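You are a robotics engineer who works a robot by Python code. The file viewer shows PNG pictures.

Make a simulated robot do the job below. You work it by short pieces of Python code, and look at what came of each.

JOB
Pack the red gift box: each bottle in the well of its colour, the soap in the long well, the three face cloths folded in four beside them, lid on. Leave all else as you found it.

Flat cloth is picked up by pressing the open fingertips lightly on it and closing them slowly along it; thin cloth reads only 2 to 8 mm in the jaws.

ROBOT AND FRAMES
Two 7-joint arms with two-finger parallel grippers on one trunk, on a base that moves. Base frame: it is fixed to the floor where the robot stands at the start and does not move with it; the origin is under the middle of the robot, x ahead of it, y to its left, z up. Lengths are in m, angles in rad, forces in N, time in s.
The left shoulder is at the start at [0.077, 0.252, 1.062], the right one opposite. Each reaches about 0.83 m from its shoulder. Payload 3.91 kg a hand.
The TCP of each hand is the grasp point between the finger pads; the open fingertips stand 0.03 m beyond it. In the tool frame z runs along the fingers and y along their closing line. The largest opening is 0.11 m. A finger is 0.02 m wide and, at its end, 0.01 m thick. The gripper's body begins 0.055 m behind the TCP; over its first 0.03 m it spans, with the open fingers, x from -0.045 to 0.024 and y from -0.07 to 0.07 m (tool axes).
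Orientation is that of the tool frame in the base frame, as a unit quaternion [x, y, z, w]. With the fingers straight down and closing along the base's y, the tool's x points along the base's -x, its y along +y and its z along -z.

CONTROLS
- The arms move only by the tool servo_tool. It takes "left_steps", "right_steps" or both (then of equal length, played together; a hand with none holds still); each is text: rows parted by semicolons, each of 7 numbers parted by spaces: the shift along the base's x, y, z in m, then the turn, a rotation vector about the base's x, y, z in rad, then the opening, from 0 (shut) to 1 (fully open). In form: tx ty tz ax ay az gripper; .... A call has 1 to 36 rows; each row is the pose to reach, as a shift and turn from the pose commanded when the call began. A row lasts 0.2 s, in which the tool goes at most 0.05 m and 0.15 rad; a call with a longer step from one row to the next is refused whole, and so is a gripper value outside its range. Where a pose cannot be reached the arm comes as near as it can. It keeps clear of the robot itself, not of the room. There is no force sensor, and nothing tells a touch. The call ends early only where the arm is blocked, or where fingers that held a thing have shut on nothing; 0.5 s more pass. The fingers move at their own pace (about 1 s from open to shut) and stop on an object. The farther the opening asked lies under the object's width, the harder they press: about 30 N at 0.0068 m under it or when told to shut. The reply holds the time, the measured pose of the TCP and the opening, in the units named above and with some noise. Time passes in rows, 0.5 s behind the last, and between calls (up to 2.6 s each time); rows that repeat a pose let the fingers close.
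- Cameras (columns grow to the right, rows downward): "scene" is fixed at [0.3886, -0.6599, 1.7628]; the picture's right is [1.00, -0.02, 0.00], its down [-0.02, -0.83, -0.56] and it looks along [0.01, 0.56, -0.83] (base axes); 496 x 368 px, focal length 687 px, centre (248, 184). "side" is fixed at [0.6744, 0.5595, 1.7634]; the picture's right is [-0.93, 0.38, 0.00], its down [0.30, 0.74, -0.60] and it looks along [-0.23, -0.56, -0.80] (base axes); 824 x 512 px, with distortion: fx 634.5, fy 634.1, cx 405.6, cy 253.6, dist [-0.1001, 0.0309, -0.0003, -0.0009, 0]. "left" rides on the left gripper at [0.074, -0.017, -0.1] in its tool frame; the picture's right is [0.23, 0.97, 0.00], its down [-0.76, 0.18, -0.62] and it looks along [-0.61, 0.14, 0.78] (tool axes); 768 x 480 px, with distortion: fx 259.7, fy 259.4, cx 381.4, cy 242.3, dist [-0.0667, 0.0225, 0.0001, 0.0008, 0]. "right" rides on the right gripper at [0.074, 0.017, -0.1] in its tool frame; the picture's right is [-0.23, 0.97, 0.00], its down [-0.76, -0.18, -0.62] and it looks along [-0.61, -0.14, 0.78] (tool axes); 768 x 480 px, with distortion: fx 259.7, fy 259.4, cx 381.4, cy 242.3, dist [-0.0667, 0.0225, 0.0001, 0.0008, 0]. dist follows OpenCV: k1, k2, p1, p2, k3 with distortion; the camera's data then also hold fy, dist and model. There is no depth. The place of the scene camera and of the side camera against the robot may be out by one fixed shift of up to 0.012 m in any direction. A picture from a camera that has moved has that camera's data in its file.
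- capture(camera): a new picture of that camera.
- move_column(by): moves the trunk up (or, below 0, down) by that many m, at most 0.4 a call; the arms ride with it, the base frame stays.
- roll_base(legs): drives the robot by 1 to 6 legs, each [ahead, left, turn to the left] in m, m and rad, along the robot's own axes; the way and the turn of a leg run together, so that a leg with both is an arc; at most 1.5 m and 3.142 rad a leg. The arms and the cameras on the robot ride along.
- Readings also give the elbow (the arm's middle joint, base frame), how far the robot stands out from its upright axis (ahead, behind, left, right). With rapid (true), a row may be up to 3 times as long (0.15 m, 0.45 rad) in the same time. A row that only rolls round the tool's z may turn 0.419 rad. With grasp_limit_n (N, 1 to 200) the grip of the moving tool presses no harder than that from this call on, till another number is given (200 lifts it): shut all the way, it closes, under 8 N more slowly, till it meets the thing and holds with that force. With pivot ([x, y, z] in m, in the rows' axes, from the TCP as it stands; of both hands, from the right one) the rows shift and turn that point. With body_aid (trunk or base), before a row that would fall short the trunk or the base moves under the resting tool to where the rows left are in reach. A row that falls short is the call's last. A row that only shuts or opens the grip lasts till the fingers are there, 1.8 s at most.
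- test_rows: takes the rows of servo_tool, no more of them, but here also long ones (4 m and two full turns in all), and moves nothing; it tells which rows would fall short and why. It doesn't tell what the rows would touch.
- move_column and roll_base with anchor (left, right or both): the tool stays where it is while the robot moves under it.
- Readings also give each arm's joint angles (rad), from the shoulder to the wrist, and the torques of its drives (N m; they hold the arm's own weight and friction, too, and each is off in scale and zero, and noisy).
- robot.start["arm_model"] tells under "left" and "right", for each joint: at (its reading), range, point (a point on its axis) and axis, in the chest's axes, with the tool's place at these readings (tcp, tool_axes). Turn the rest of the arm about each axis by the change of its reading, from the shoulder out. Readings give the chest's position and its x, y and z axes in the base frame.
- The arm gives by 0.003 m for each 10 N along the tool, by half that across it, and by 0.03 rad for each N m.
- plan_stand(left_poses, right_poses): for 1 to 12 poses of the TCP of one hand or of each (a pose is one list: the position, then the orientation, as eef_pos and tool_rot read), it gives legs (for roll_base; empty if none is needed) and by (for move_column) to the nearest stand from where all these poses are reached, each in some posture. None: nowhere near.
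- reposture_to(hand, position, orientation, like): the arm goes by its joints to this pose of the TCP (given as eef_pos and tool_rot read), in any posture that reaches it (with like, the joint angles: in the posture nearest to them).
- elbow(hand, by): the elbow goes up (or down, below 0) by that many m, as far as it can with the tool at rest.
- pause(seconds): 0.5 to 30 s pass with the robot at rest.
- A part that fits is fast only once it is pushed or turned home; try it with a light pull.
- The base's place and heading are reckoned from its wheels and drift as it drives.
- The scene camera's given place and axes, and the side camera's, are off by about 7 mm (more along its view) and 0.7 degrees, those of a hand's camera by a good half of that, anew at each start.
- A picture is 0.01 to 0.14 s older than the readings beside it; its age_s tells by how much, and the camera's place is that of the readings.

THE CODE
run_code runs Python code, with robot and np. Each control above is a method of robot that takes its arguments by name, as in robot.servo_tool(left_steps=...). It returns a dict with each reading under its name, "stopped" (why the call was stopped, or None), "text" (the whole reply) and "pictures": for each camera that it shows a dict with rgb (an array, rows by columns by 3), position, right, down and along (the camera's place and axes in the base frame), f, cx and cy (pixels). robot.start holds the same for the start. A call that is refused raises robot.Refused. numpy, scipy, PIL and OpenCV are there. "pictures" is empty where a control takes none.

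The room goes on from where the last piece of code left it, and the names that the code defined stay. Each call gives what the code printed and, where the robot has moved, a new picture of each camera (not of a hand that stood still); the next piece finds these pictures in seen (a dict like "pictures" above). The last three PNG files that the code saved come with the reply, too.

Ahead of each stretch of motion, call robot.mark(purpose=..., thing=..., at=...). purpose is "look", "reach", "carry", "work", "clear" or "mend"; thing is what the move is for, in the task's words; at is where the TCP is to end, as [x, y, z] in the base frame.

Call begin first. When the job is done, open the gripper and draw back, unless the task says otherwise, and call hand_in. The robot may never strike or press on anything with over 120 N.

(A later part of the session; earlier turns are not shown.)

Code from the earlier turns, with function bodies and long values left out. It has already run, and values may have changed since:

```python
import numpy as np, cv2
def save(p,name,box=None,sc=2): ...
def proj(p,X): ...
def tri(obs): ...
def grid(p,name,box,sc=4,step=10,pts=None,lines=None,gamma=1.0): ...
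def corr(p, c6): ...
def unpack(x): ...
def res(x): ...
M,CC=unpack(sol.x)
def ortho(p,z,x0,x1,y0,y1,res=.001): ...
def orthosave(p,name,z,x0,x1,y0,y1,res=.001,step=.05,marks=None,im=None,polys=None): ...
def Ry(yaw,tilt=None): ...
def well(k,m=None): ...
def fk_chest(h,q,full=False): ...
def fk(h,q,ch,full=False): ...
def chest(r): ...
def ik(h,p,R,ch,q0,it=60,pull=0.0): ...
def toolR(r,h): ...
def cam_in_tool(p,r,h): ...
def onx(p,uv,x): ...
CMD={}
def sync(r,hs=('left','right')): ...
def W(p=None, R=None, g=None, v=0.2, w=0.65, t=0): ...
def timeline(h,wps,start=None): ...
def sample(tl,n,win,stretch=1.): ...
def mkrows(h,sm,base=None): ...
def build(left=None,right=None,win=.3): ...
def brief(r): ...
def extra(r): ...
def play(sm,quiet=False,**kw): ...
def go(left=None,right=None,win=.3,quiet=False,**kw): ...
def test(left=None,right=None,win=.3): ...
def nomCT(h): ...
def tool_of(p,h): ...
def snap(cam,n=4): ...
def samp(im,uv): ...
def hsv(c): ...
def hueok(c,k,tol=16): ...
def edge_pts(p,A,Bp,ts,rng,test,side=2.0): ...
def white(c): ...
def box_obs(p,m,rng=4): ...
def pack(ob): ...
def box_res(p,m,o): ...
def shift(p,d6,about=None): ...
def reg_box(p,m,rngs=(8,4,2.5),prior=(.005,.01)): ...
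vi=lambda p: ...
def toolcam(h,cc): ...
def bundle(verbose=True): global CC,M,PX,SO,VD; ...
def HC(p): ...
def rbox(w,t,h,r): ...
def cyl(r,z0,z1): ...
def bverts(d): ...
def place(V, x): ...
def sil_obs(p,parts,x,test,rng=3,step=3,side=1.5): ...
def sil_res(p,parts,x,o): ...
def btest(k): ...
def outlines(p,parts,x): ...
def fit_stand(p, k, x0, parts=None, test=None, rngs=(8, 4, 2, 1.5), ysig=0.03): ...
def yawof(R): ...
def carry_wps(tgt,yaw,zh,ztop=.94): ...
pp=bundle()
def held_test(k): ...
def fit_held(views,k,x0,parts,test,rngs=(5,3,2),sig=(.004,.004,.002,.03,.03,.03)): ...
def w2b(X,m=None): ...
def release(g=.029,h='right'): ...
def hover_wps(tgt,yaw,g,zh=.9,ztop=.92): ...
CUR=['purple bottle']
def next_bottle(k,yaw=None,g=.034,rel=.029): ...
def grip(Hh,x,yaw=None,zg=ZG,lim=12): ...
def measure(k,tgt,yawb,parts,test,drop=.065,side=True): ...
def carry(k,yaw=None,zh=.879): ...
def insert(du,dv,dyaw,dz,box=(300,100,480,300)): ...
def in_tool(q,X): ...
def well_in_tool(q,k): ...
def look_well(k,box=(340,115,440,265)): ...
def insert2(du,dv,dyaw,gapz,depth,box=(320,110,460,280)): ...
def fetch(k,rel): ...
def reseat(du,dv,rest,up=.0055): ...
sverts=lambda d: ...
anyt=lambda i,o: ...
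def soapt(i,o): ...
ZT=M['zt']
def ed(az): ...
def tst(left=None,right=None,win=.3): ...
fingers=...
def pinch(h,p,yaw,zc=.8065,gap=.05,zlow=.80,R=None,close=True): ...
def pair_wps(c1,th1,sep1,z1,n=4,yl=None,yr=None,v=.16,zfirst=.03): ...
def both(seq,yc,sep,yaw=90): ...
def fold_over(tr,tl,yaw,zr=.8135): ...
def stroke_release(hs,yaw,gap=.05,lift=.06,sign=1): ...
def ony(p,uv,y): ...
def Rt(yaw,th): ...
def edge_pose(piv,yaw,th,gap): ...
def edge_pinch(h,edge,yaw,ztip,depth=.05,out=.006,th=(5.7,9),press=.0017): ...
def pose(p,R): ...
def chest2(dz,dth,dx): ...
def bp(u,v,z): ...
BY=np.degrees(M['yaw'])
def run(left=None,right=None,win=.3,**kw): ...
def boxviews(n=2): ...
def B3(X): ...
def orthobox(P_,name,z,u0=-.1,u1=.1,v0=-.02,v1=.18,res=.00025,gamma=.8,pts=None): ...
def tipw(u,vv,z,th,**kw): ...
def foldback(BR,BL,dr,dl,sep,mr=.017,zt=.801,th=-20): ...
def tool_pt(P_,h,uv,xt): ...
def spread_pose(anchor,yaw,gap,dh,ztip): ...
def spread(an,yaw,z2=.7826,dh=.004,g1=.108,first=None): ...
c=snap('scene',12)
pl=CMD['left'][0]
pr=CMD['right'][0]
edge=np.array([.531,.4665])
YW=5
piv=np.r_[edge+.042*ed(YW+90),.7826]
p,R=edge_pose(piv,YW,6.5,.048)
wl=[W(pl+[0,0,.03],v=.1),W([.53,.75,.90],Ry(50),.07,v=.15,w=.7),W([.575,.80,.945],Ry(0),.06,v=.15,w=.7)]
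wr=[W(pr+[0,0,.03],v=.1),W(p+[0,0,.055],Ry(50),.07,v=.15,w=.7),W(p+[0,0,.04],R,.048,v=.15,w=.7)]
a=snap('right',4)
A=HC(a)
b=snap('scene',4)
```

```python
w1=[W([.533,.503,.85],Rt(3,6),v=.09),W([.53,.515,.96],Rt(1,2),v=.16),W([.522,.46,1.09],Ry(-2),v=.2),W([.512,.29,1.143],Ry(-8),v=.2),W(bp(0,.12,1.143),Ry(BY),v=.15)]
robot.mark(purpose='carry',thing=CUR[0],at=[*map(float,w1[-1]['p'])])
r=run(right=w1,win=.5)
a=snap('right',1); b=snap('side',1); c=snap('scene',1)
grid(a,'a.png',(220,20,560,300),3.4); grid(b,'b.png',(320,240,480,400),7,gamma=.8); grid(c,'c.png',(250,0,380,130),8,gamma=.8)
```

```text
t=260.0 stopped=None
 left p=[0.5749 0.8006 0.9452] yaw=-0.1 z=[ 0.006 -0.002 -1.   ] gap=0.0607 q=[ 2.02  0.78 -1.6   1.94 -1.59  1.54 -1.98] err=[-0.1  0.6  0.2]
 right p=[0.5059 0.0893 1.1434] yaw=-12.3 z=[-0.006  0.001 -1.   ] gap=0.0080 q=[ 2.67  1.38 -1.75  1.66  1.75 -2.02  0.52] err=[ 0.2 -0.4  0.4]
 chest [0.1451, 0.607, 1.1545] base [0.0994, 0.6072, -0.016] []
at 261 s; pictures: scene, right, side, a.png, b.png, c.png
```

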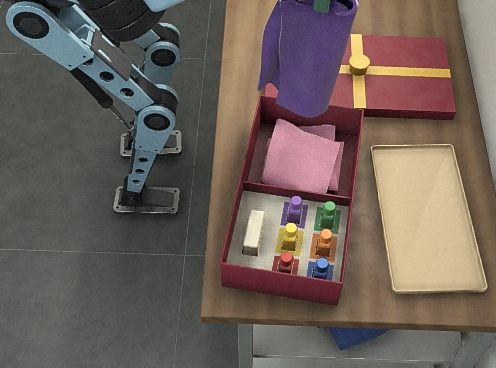

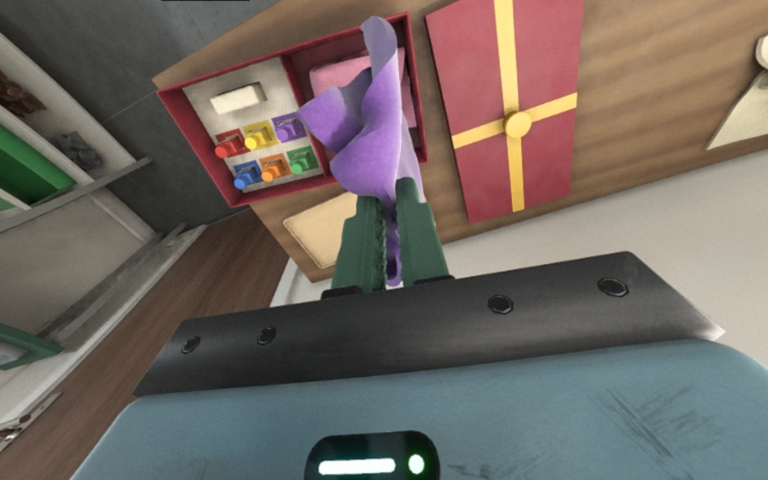

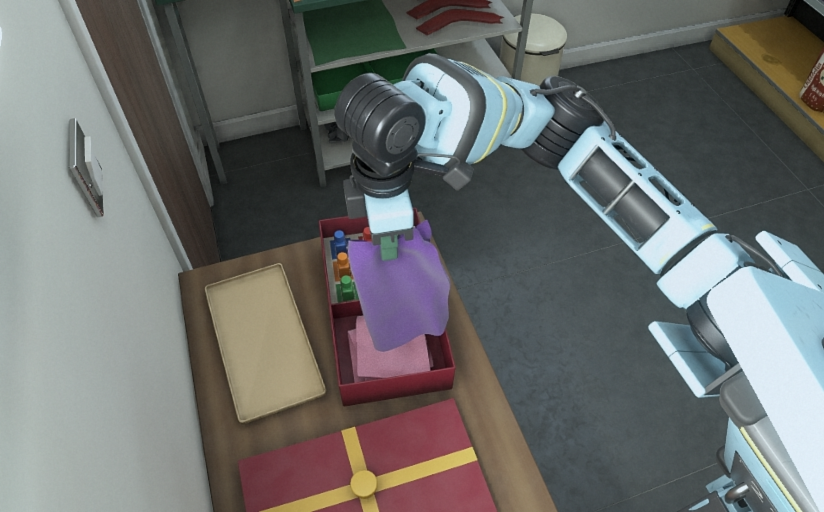

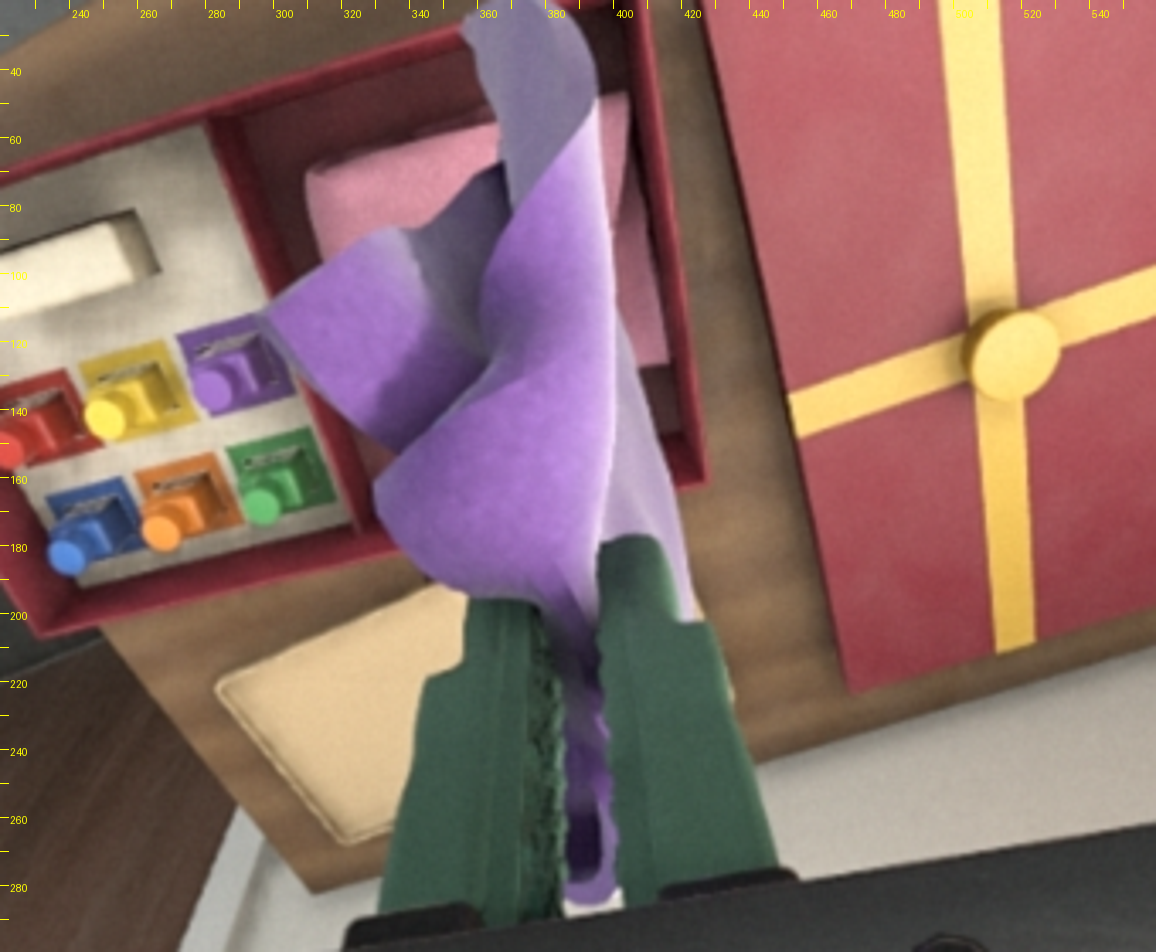

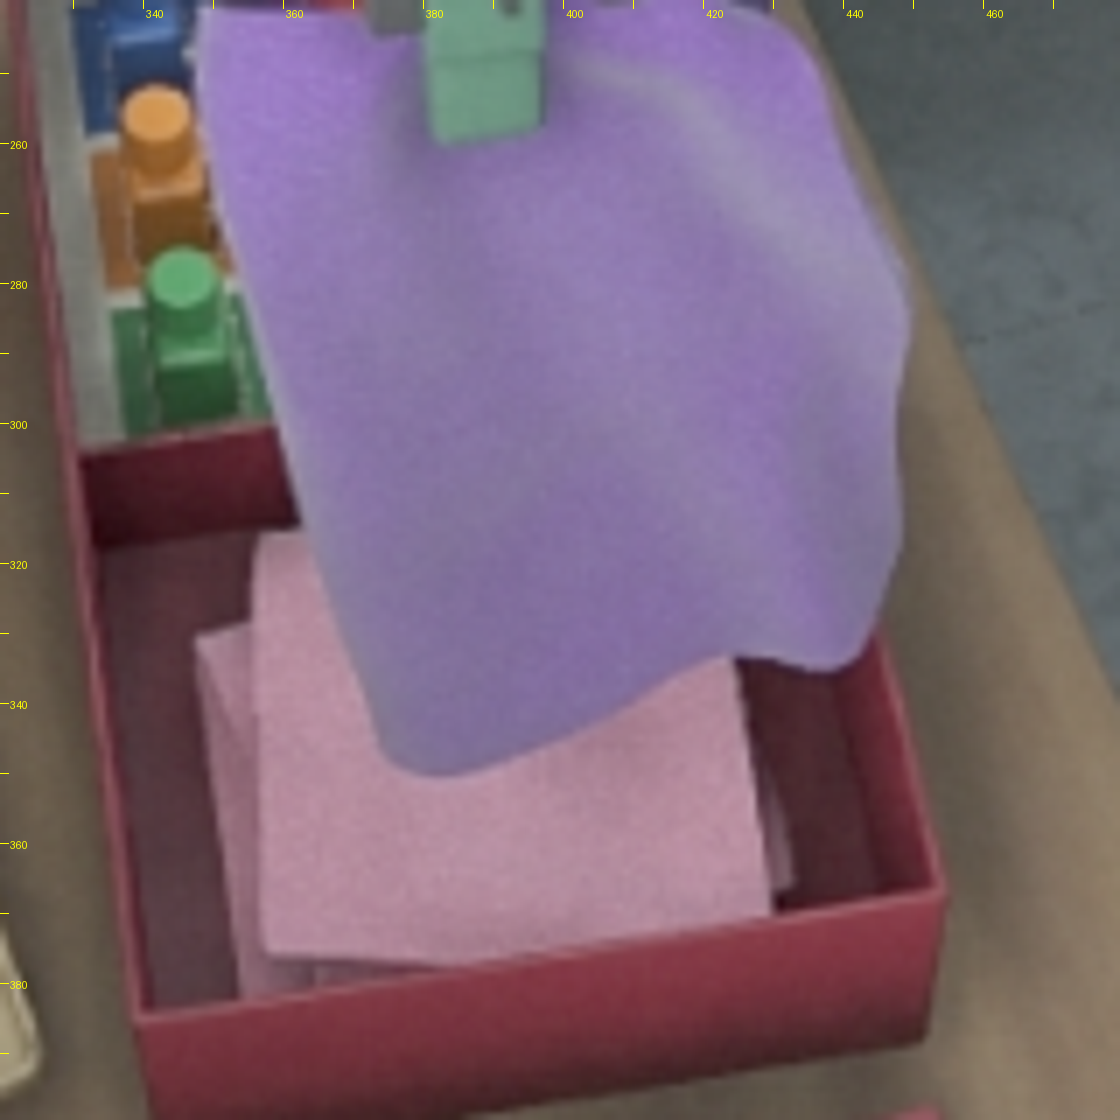

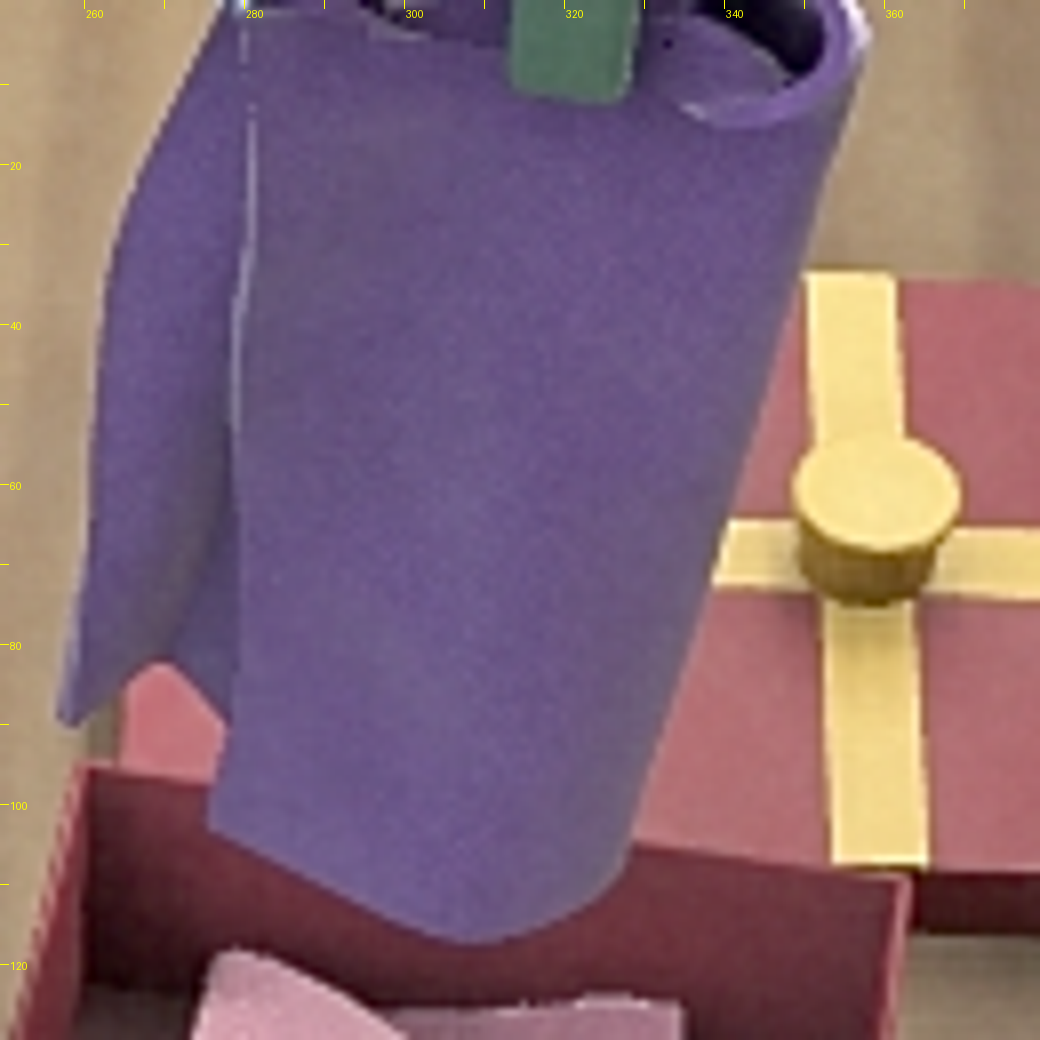

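```python
a=snap('right',5); b=snap('side',6); c=snap('scene',6); A=HC(a); q,o,dx=reg_box(A,M); print(dx,o and o['rms'])
S1=pp[1]|{'rgb':b['rgb']}; S0=pp[0]|{'rgb':c['rgb']}
grid(a,'a.png',(280,0,440,200),6,gamma=.8); grid(b,'b.png',(330,200,470,360),7,gamma=.8); grid(c,'c.png',(250,0,380,130),8,gamma=.7)
for nm,h_,s_ in(('FM',(356,27),(257.5,90)),('FB',(368,67),(275.5,103))):
    X,e=tri([(A,np.array(h_,float)),(S0,np.array(s_,float))]); print(nm,B3(X),round(X[2],3),e,proj(S1,X))
X,e=tri([(S1,np.array([376.,348])),(S0,np.array([326.,108]))]); print('crease',B3(X),X[2],e)
```

```text
[0.0043 0.0008 0.0042 0.0154 0.0059 0.0076] 0.13692399179154205
FM [-0.0859  0.1088  0.1582] 0.935 [array([0.5, 1.6]), array([-0.7, -0. ])] [444.9779 307.6375]
FB [-0.0534  0.1095  0.132 ] 0.908 [array([-0.3, -0.9]), array([0.5, 0. ])] [423.9673 320.0266]
crease [0.0279 0.1332 0.1096] 0.8860899678381873 [array([-0.7,  0.1]), array([-0.6, -0.1])]
at 261 s; pictures: a.png, b.png, c.png
```

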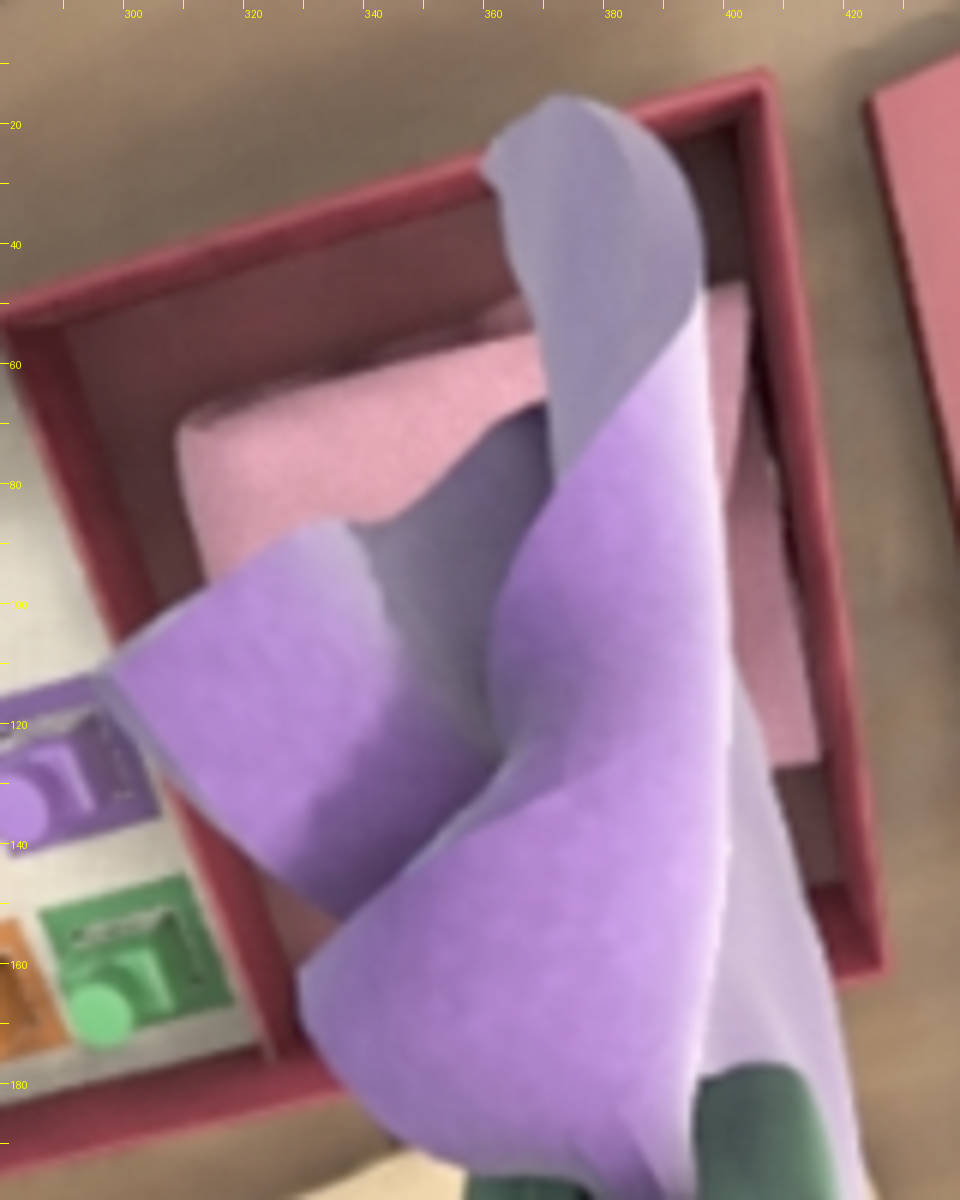

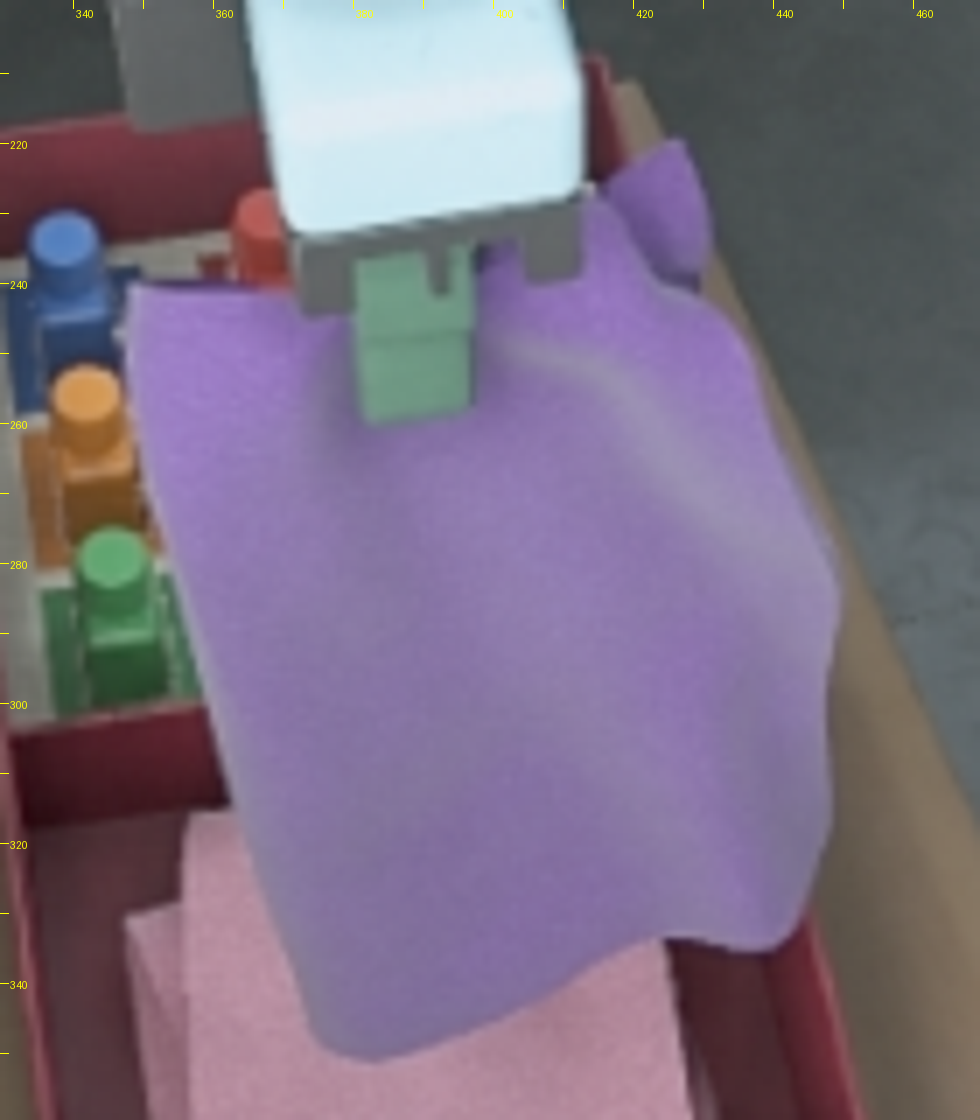

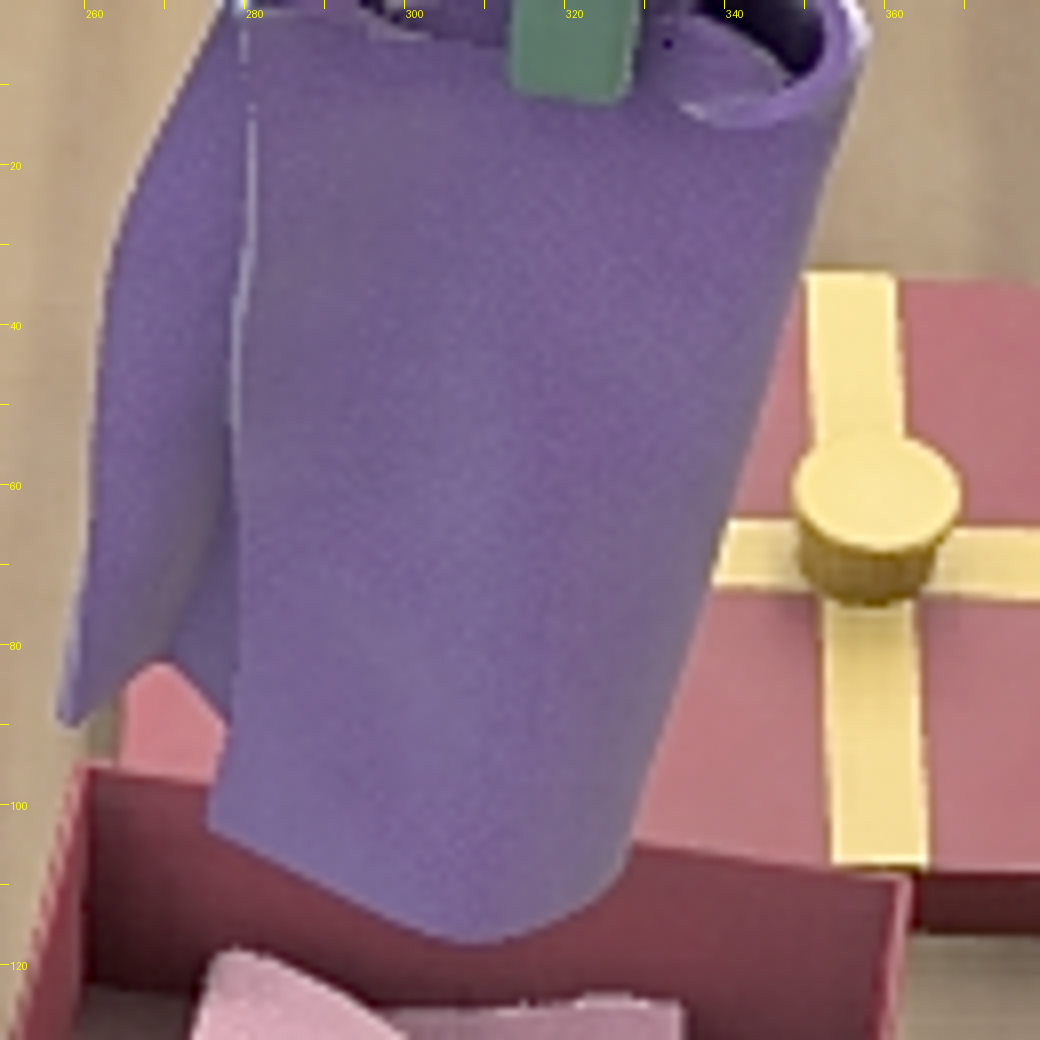

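```python
X0=.535
w1=[W([.515,.27,1.135],Ry(-6),v=.22),W([X0,.43,1.075],Ry(0),v=.2),W([X0,.455,1.025],v=.09),W([X0,.505,1.0],v=.1),W([X0,.555,.955],Rt(0,-5),v=.11),W([X0,.61,.895],Rt(0,-12),v=.11),W([X0,.662,.842],Rt(0,-20),v=.1),W([X0,.688,.826],Rt(0,-25),v=.07)]
l1=[W([.57,.93,.97],Ry(0),v=.09)]
robot.mark(purpose='mend',thing=CUR[0],at=[X0,.688,.826])
r=run(l1,w1,win=.3)
a=snap('right',3); A=HC(a)
orthosave(A,'a.png',ZT+.007,.42,.66,.42,.76,res=.0003,step=.025); save(a,'b.png',sc=1.6)
```

```text
29 rows: right hand would fall short: row 28 (row 28: the arm would meet the robot's body; short by 0.011 m and 0.035 rad; no clear posture reaches the last pose from here; it does with the base 0.1 m ahead and 0.0 to the left; it does with the tool turned by [0.192, -0.175, 0.07] rad about the base axes; with body_aid the robot looks for a place from which the rows are in reach)
Traceback (most recent call last):
  File "code111", line 6, in <module>
    r=run(l1,w1,win=.3)
  File "code79", line 6, in run
    if not tst(left,right,win): raise RuntimeError('out of reach')
                                ^^^^^^^^^^^^^^^^^^^^^^^^^^^^^^^^^^
RuntimeError: out of reach
at 261 s; pictures: scene, side
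```

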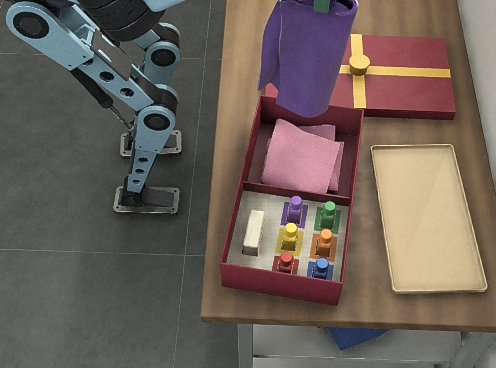

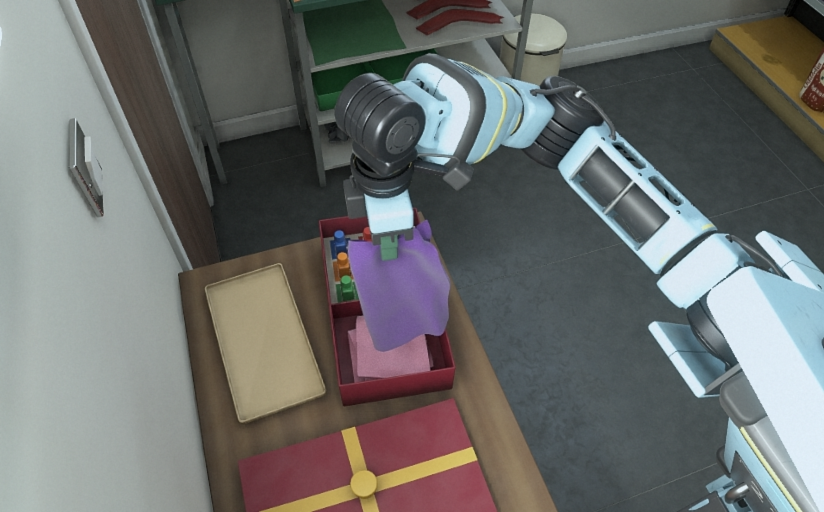

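```python
X0=.54
w1=[W([.518,.26,1.135],Ry(-6),v=.22),W([X0,.405,1.085],Ry(0),v=.2),W([X0,.425,1.026],v=.09),W([X0,.475,1.0],v=.1),W([X0,.525,.955],Rt(0,-4),v=.11),W([X0,.58,.895],Rt(0,-9),v=.11),W([X0,.63,.842],Rt(0,-13),v=.1),W([X0,.655,.826],Rt(0,-15),v=.07)]
l1=[W([.57,.91,.97],Ry(0),v=.09)]
print(tst(l1,w1+[W([X0,.72,.822],Rt(0,-5)),W([X0,.665,.812],Rt(0,-9))]))
robot.mark(purpose='mend',thing=CUR[0],at=[X0,.655,.826])
r=run(l1,w1,win=.3)
a=snap('right',3); A=HC(a)
orthosave(A,'a.png',ZT+.007,.42,.66,.40,.74,res=.0003,step=.025); save(a,'b.png',sc=1.6)
```

```text
True
t=267.1 stopped=None
 left p=[0.5699 0.91   0.9702] yaw=-0.1 z=[ 0.008 -0.    -1.   ] gap=0.0607 q=[ 2.05  1.06 -1.57  1.96 -1.55  1.59 -2.24] err=[-0.1  0.   0.2]
 right p=[0.5401 0.6554 0.8265] yaw=0.0 z=[-0.004 -0.258 -0.966] gap=0.0079 q=[ 2.02 -0.14 -2.    1.37  1.64 -1.41  1.49] err=[0.1 0.4 0.5]
 chest [0.1448, 0.6071, 1.1549] base [0.0994, 0.6072, -0.016] []
at 267 s; pictures: scene, right, left, side, a.png, b.png
```

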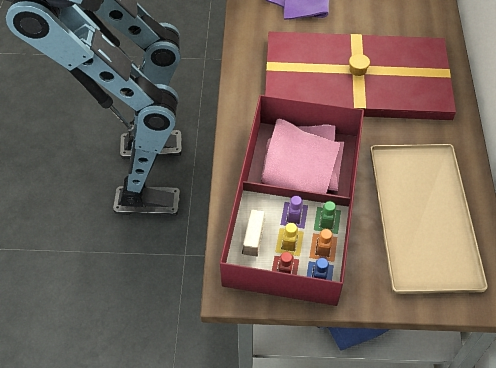

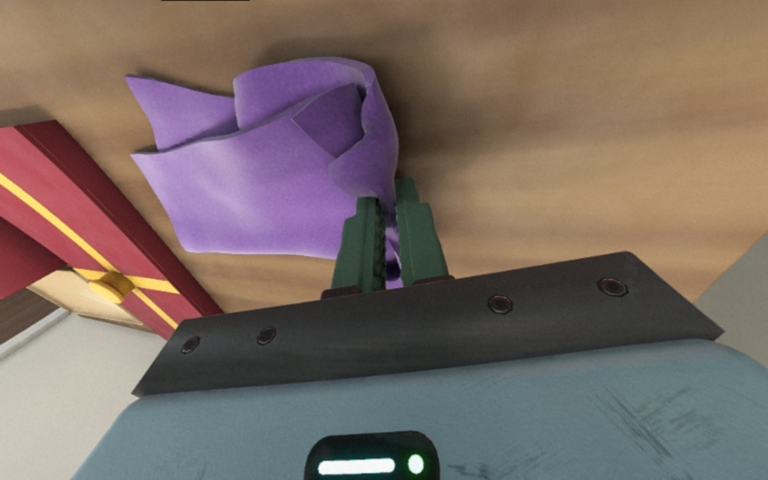

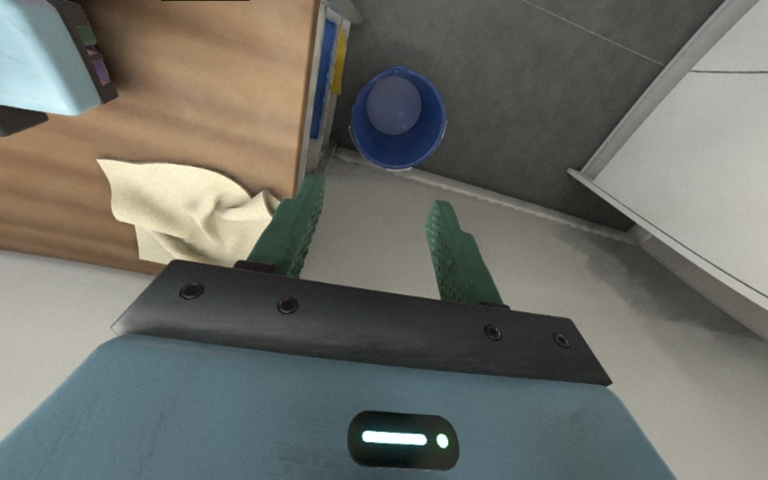

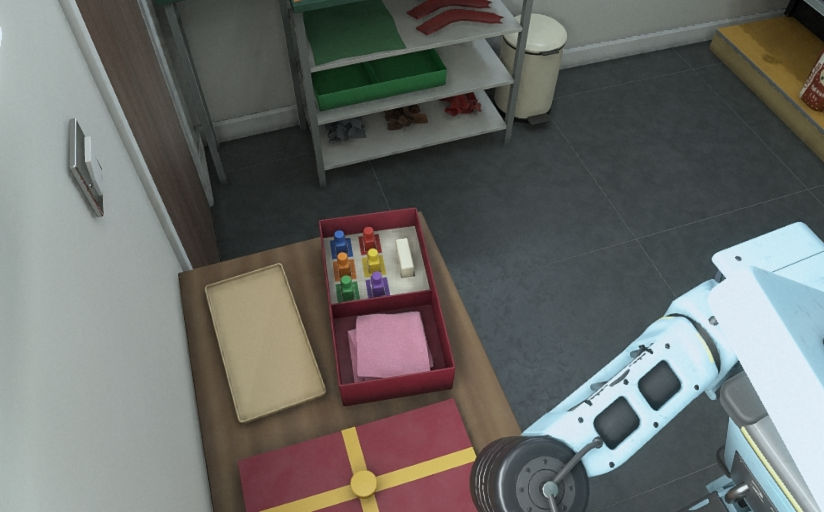

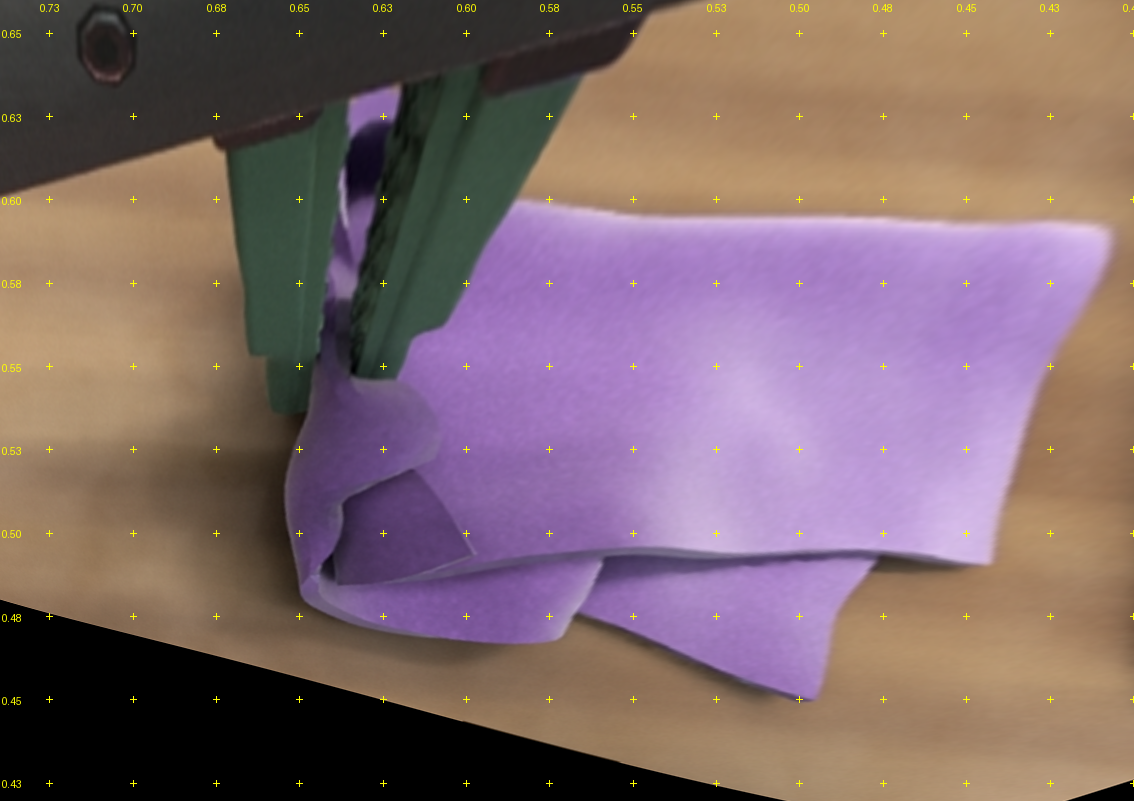

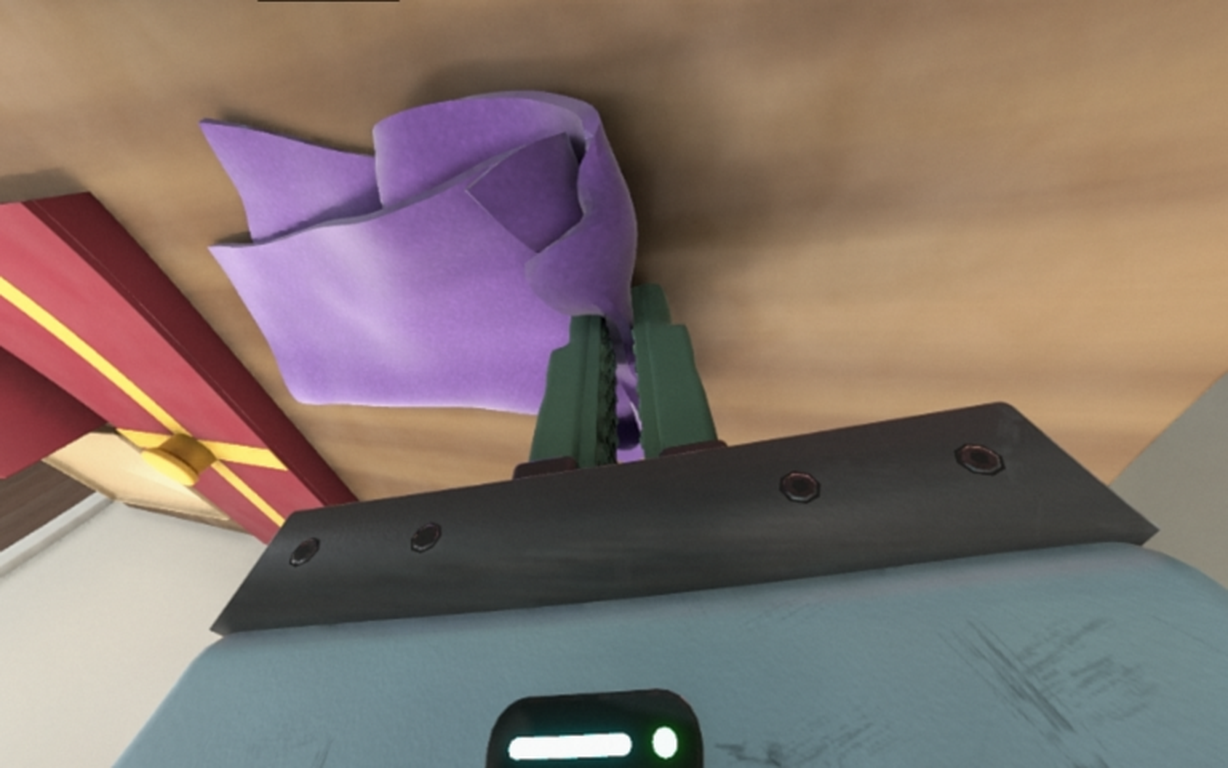

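```python
p0=CMD['right'][0]
FM=np.array([.451,.495]); pq=FM+.016*ed(-14)+.031*ed(72)
robot.mark(purpose='mend',thing=CUR[0],at=[*map(float,pq),.809])
wr=[W(p0+[0,.004,.002],g=.048,t=.6),W(p0+[-.005,0,.05],Rt(-3,-8),v=.12),W([*pq,.862],Ry(-17),v=.14)]
r=run(right=wr,win=.25)
a=snap('right',3); A=HC(a)
orthosave(A,'a.png',ZT+.005,.42,.66,.40,.74,res=.0003,step=.025,polys=fingers(pq,-17,.048)); save(a,'b.png',sc=1.6)
```

```text
t=270.0 stopped=None
 left p=[0.5699 0.9102 0.9702] yaw=-0.1 z=[ 0.008 -0.    -1.   ] gap=0.0607 q=[ 2.05  1.06 -1.56  1.96 -1.55  1.59 -2.24] err=[-0.1  0.2  0.2]
 right p=[0.4765 0.5206 0.8624] yaw=-17.1 z=[-0.004  0.003 -1.   ] gap=0.0472 q=[ 2.15  0.44 -2.01  2.11  1.47 -1.18  1.96] err=[ 0.4 -0.   0.4]
 chest [0.1449, 0.6072, 1.1546] base [0.0994, 0.6072, -0.016] []
at 270 s; pictures: scene, right, side, a.png, b.png
```

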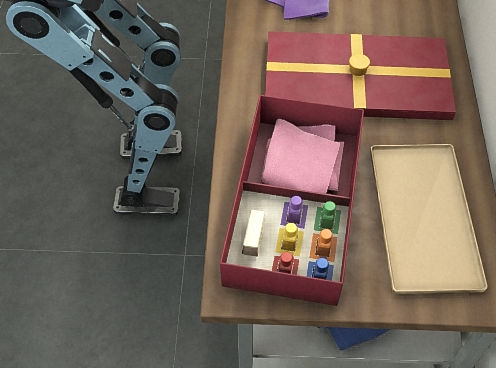

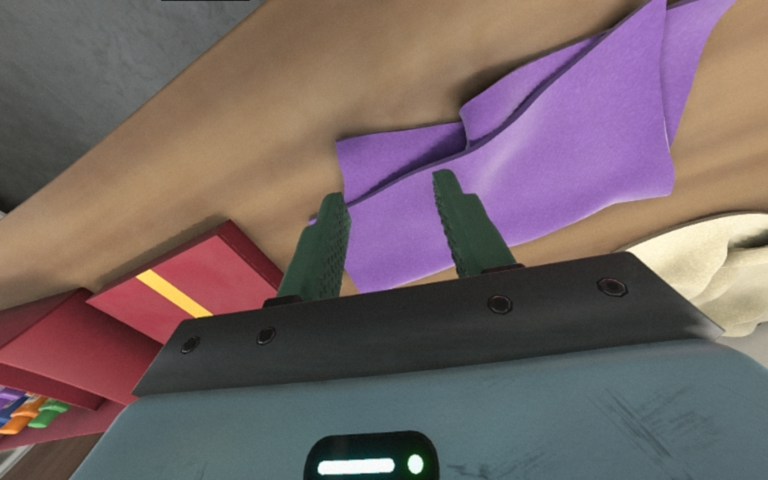

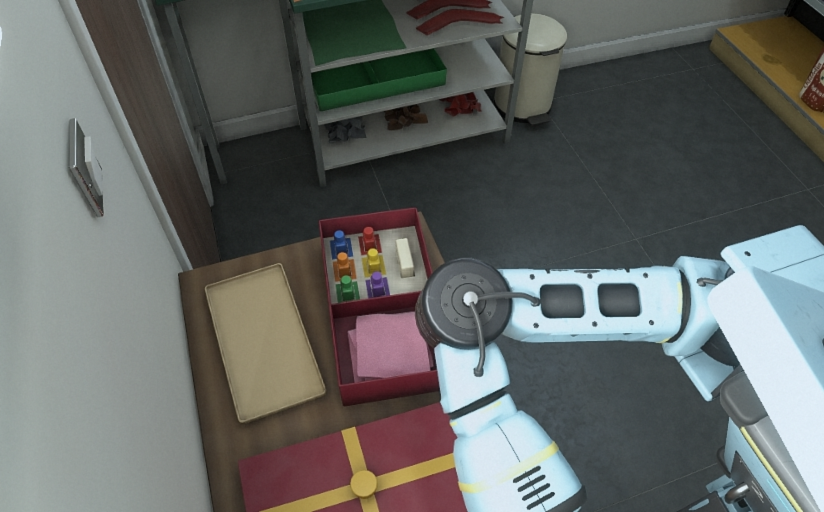

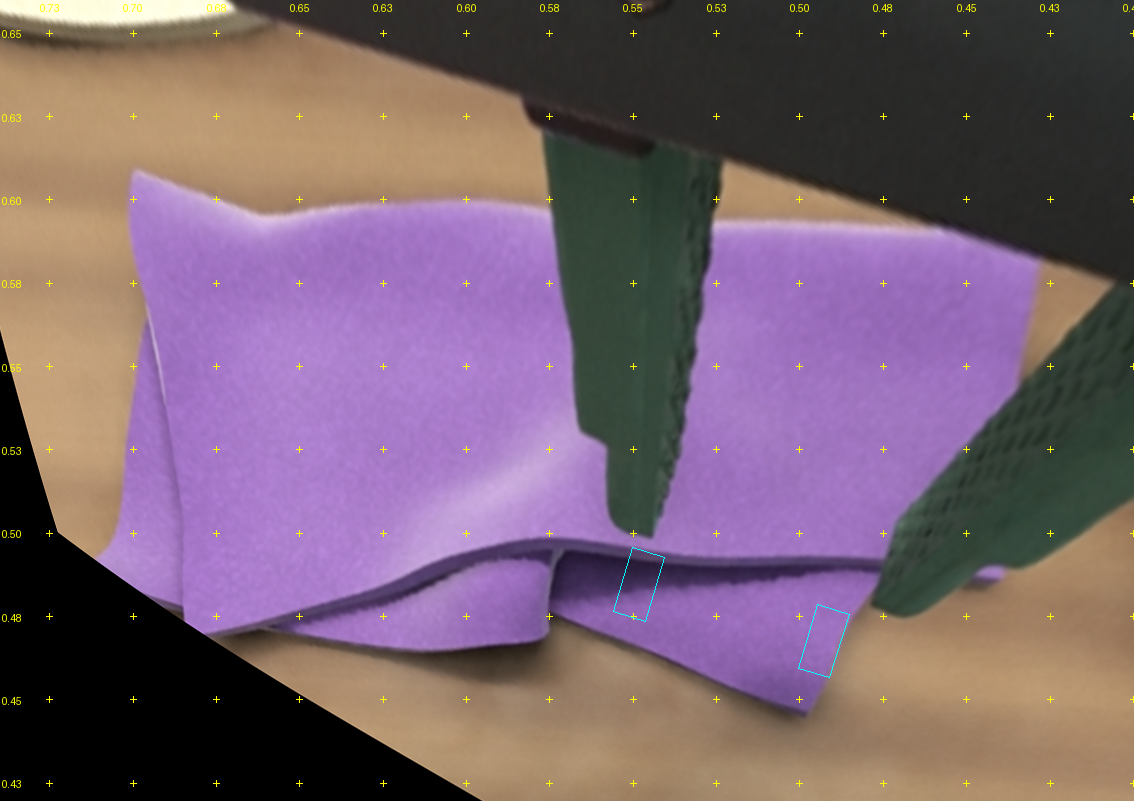

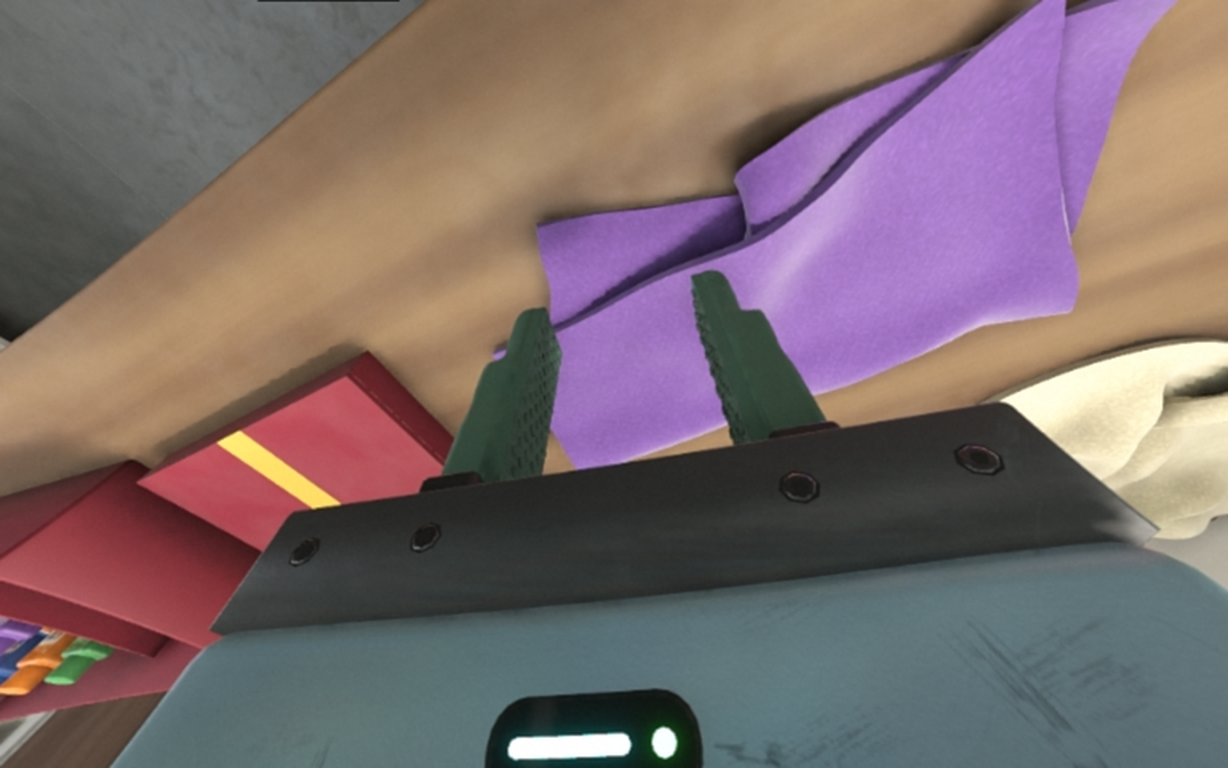

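```python
def edge_pose2(piv,yaw,th,gap,s):
    R=Rt(yaw,s*th); return np.array(piv)-R.apply([0,s*gap/2,.03]),R
def edge_pinch2(h,edge,yaw,ztip,s=1,depth=.044,out=.007,th=(6.5,9),press=.0017,pre=[]):
    piv=np.r_[np.array(edge)+s*depth*ed(yaw+90),ztip-press]; g0=depth+out
    p,R=edge_pose2(piv,yaw,th[0],g0,s)
    r=run(**{h:pre+[W(p+[0,0,.03],R,g0,v=.14),W(p+[0,0,.008],v=.07),W(p,v=.035)]},win=.2,quiet=True)
    e=r[h+'_eef_pos'][2]-p[2]; print('press',round(e*1000,1))
    piv[2]+=e-press if abs(e-press)>.0008 and e>.0005 else (-.002 if e<=.0005 else 0)
    grid(snap(h,2),'a.png',(260,100,520,300),4)
    robot.mark(purpose='work',thing=CUR[0],at=[float(v) for v in edge_pose2(piv,yaw,th[1],.012,s)[0]])
    sm=[]
    for f in np.linspace(0,1,7)[1:]:
        g=g0+(.012-g0)*f; p,R=edge_pose2(piv,yaw,th[0]+(th[1]-th[0])*f,g,s); sm.append((p,R,g/.11))
    sm.append((sm[-1][0],sm[-1][1],0.))
    r=play({h:sm}); grid(snap(h,2),'b.png',(260,60,520,300),4); return r
robot.mark(purpose='mend',thing=CUR[0],at=[.553,.675,.812])
r=edge_pinch2('right',[.553,.695],0,.7826,s=-1)
```

```text
press 2.1
t=274.3 stopped=None
 left p=[0.5698 0.91   0.9702] yaw=-0.1 z=[ 0.008 -0.    -1.   ] gap=0.0607 q=[ 2.07  1.06 -1.58  1.96 -1.54  1.59 -2.24] err=[-0.2  0.   0.2]
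 right p=[0.553  0.6619 0.8114] yaw=-0.2 z=[-0.    -0.154 -0.988] gap=0.0071 q=[ 1.99 -0.11 -1.99  1.35  1.61 -1.31  1.46] err=[0.  0.3 1.8]
 chest [0.1449, 0.6071, 1.1536] base [0.0994, 0.6072, -0.016] []
at 275 s; pictures: scene, right, side, a.png, b.png
```

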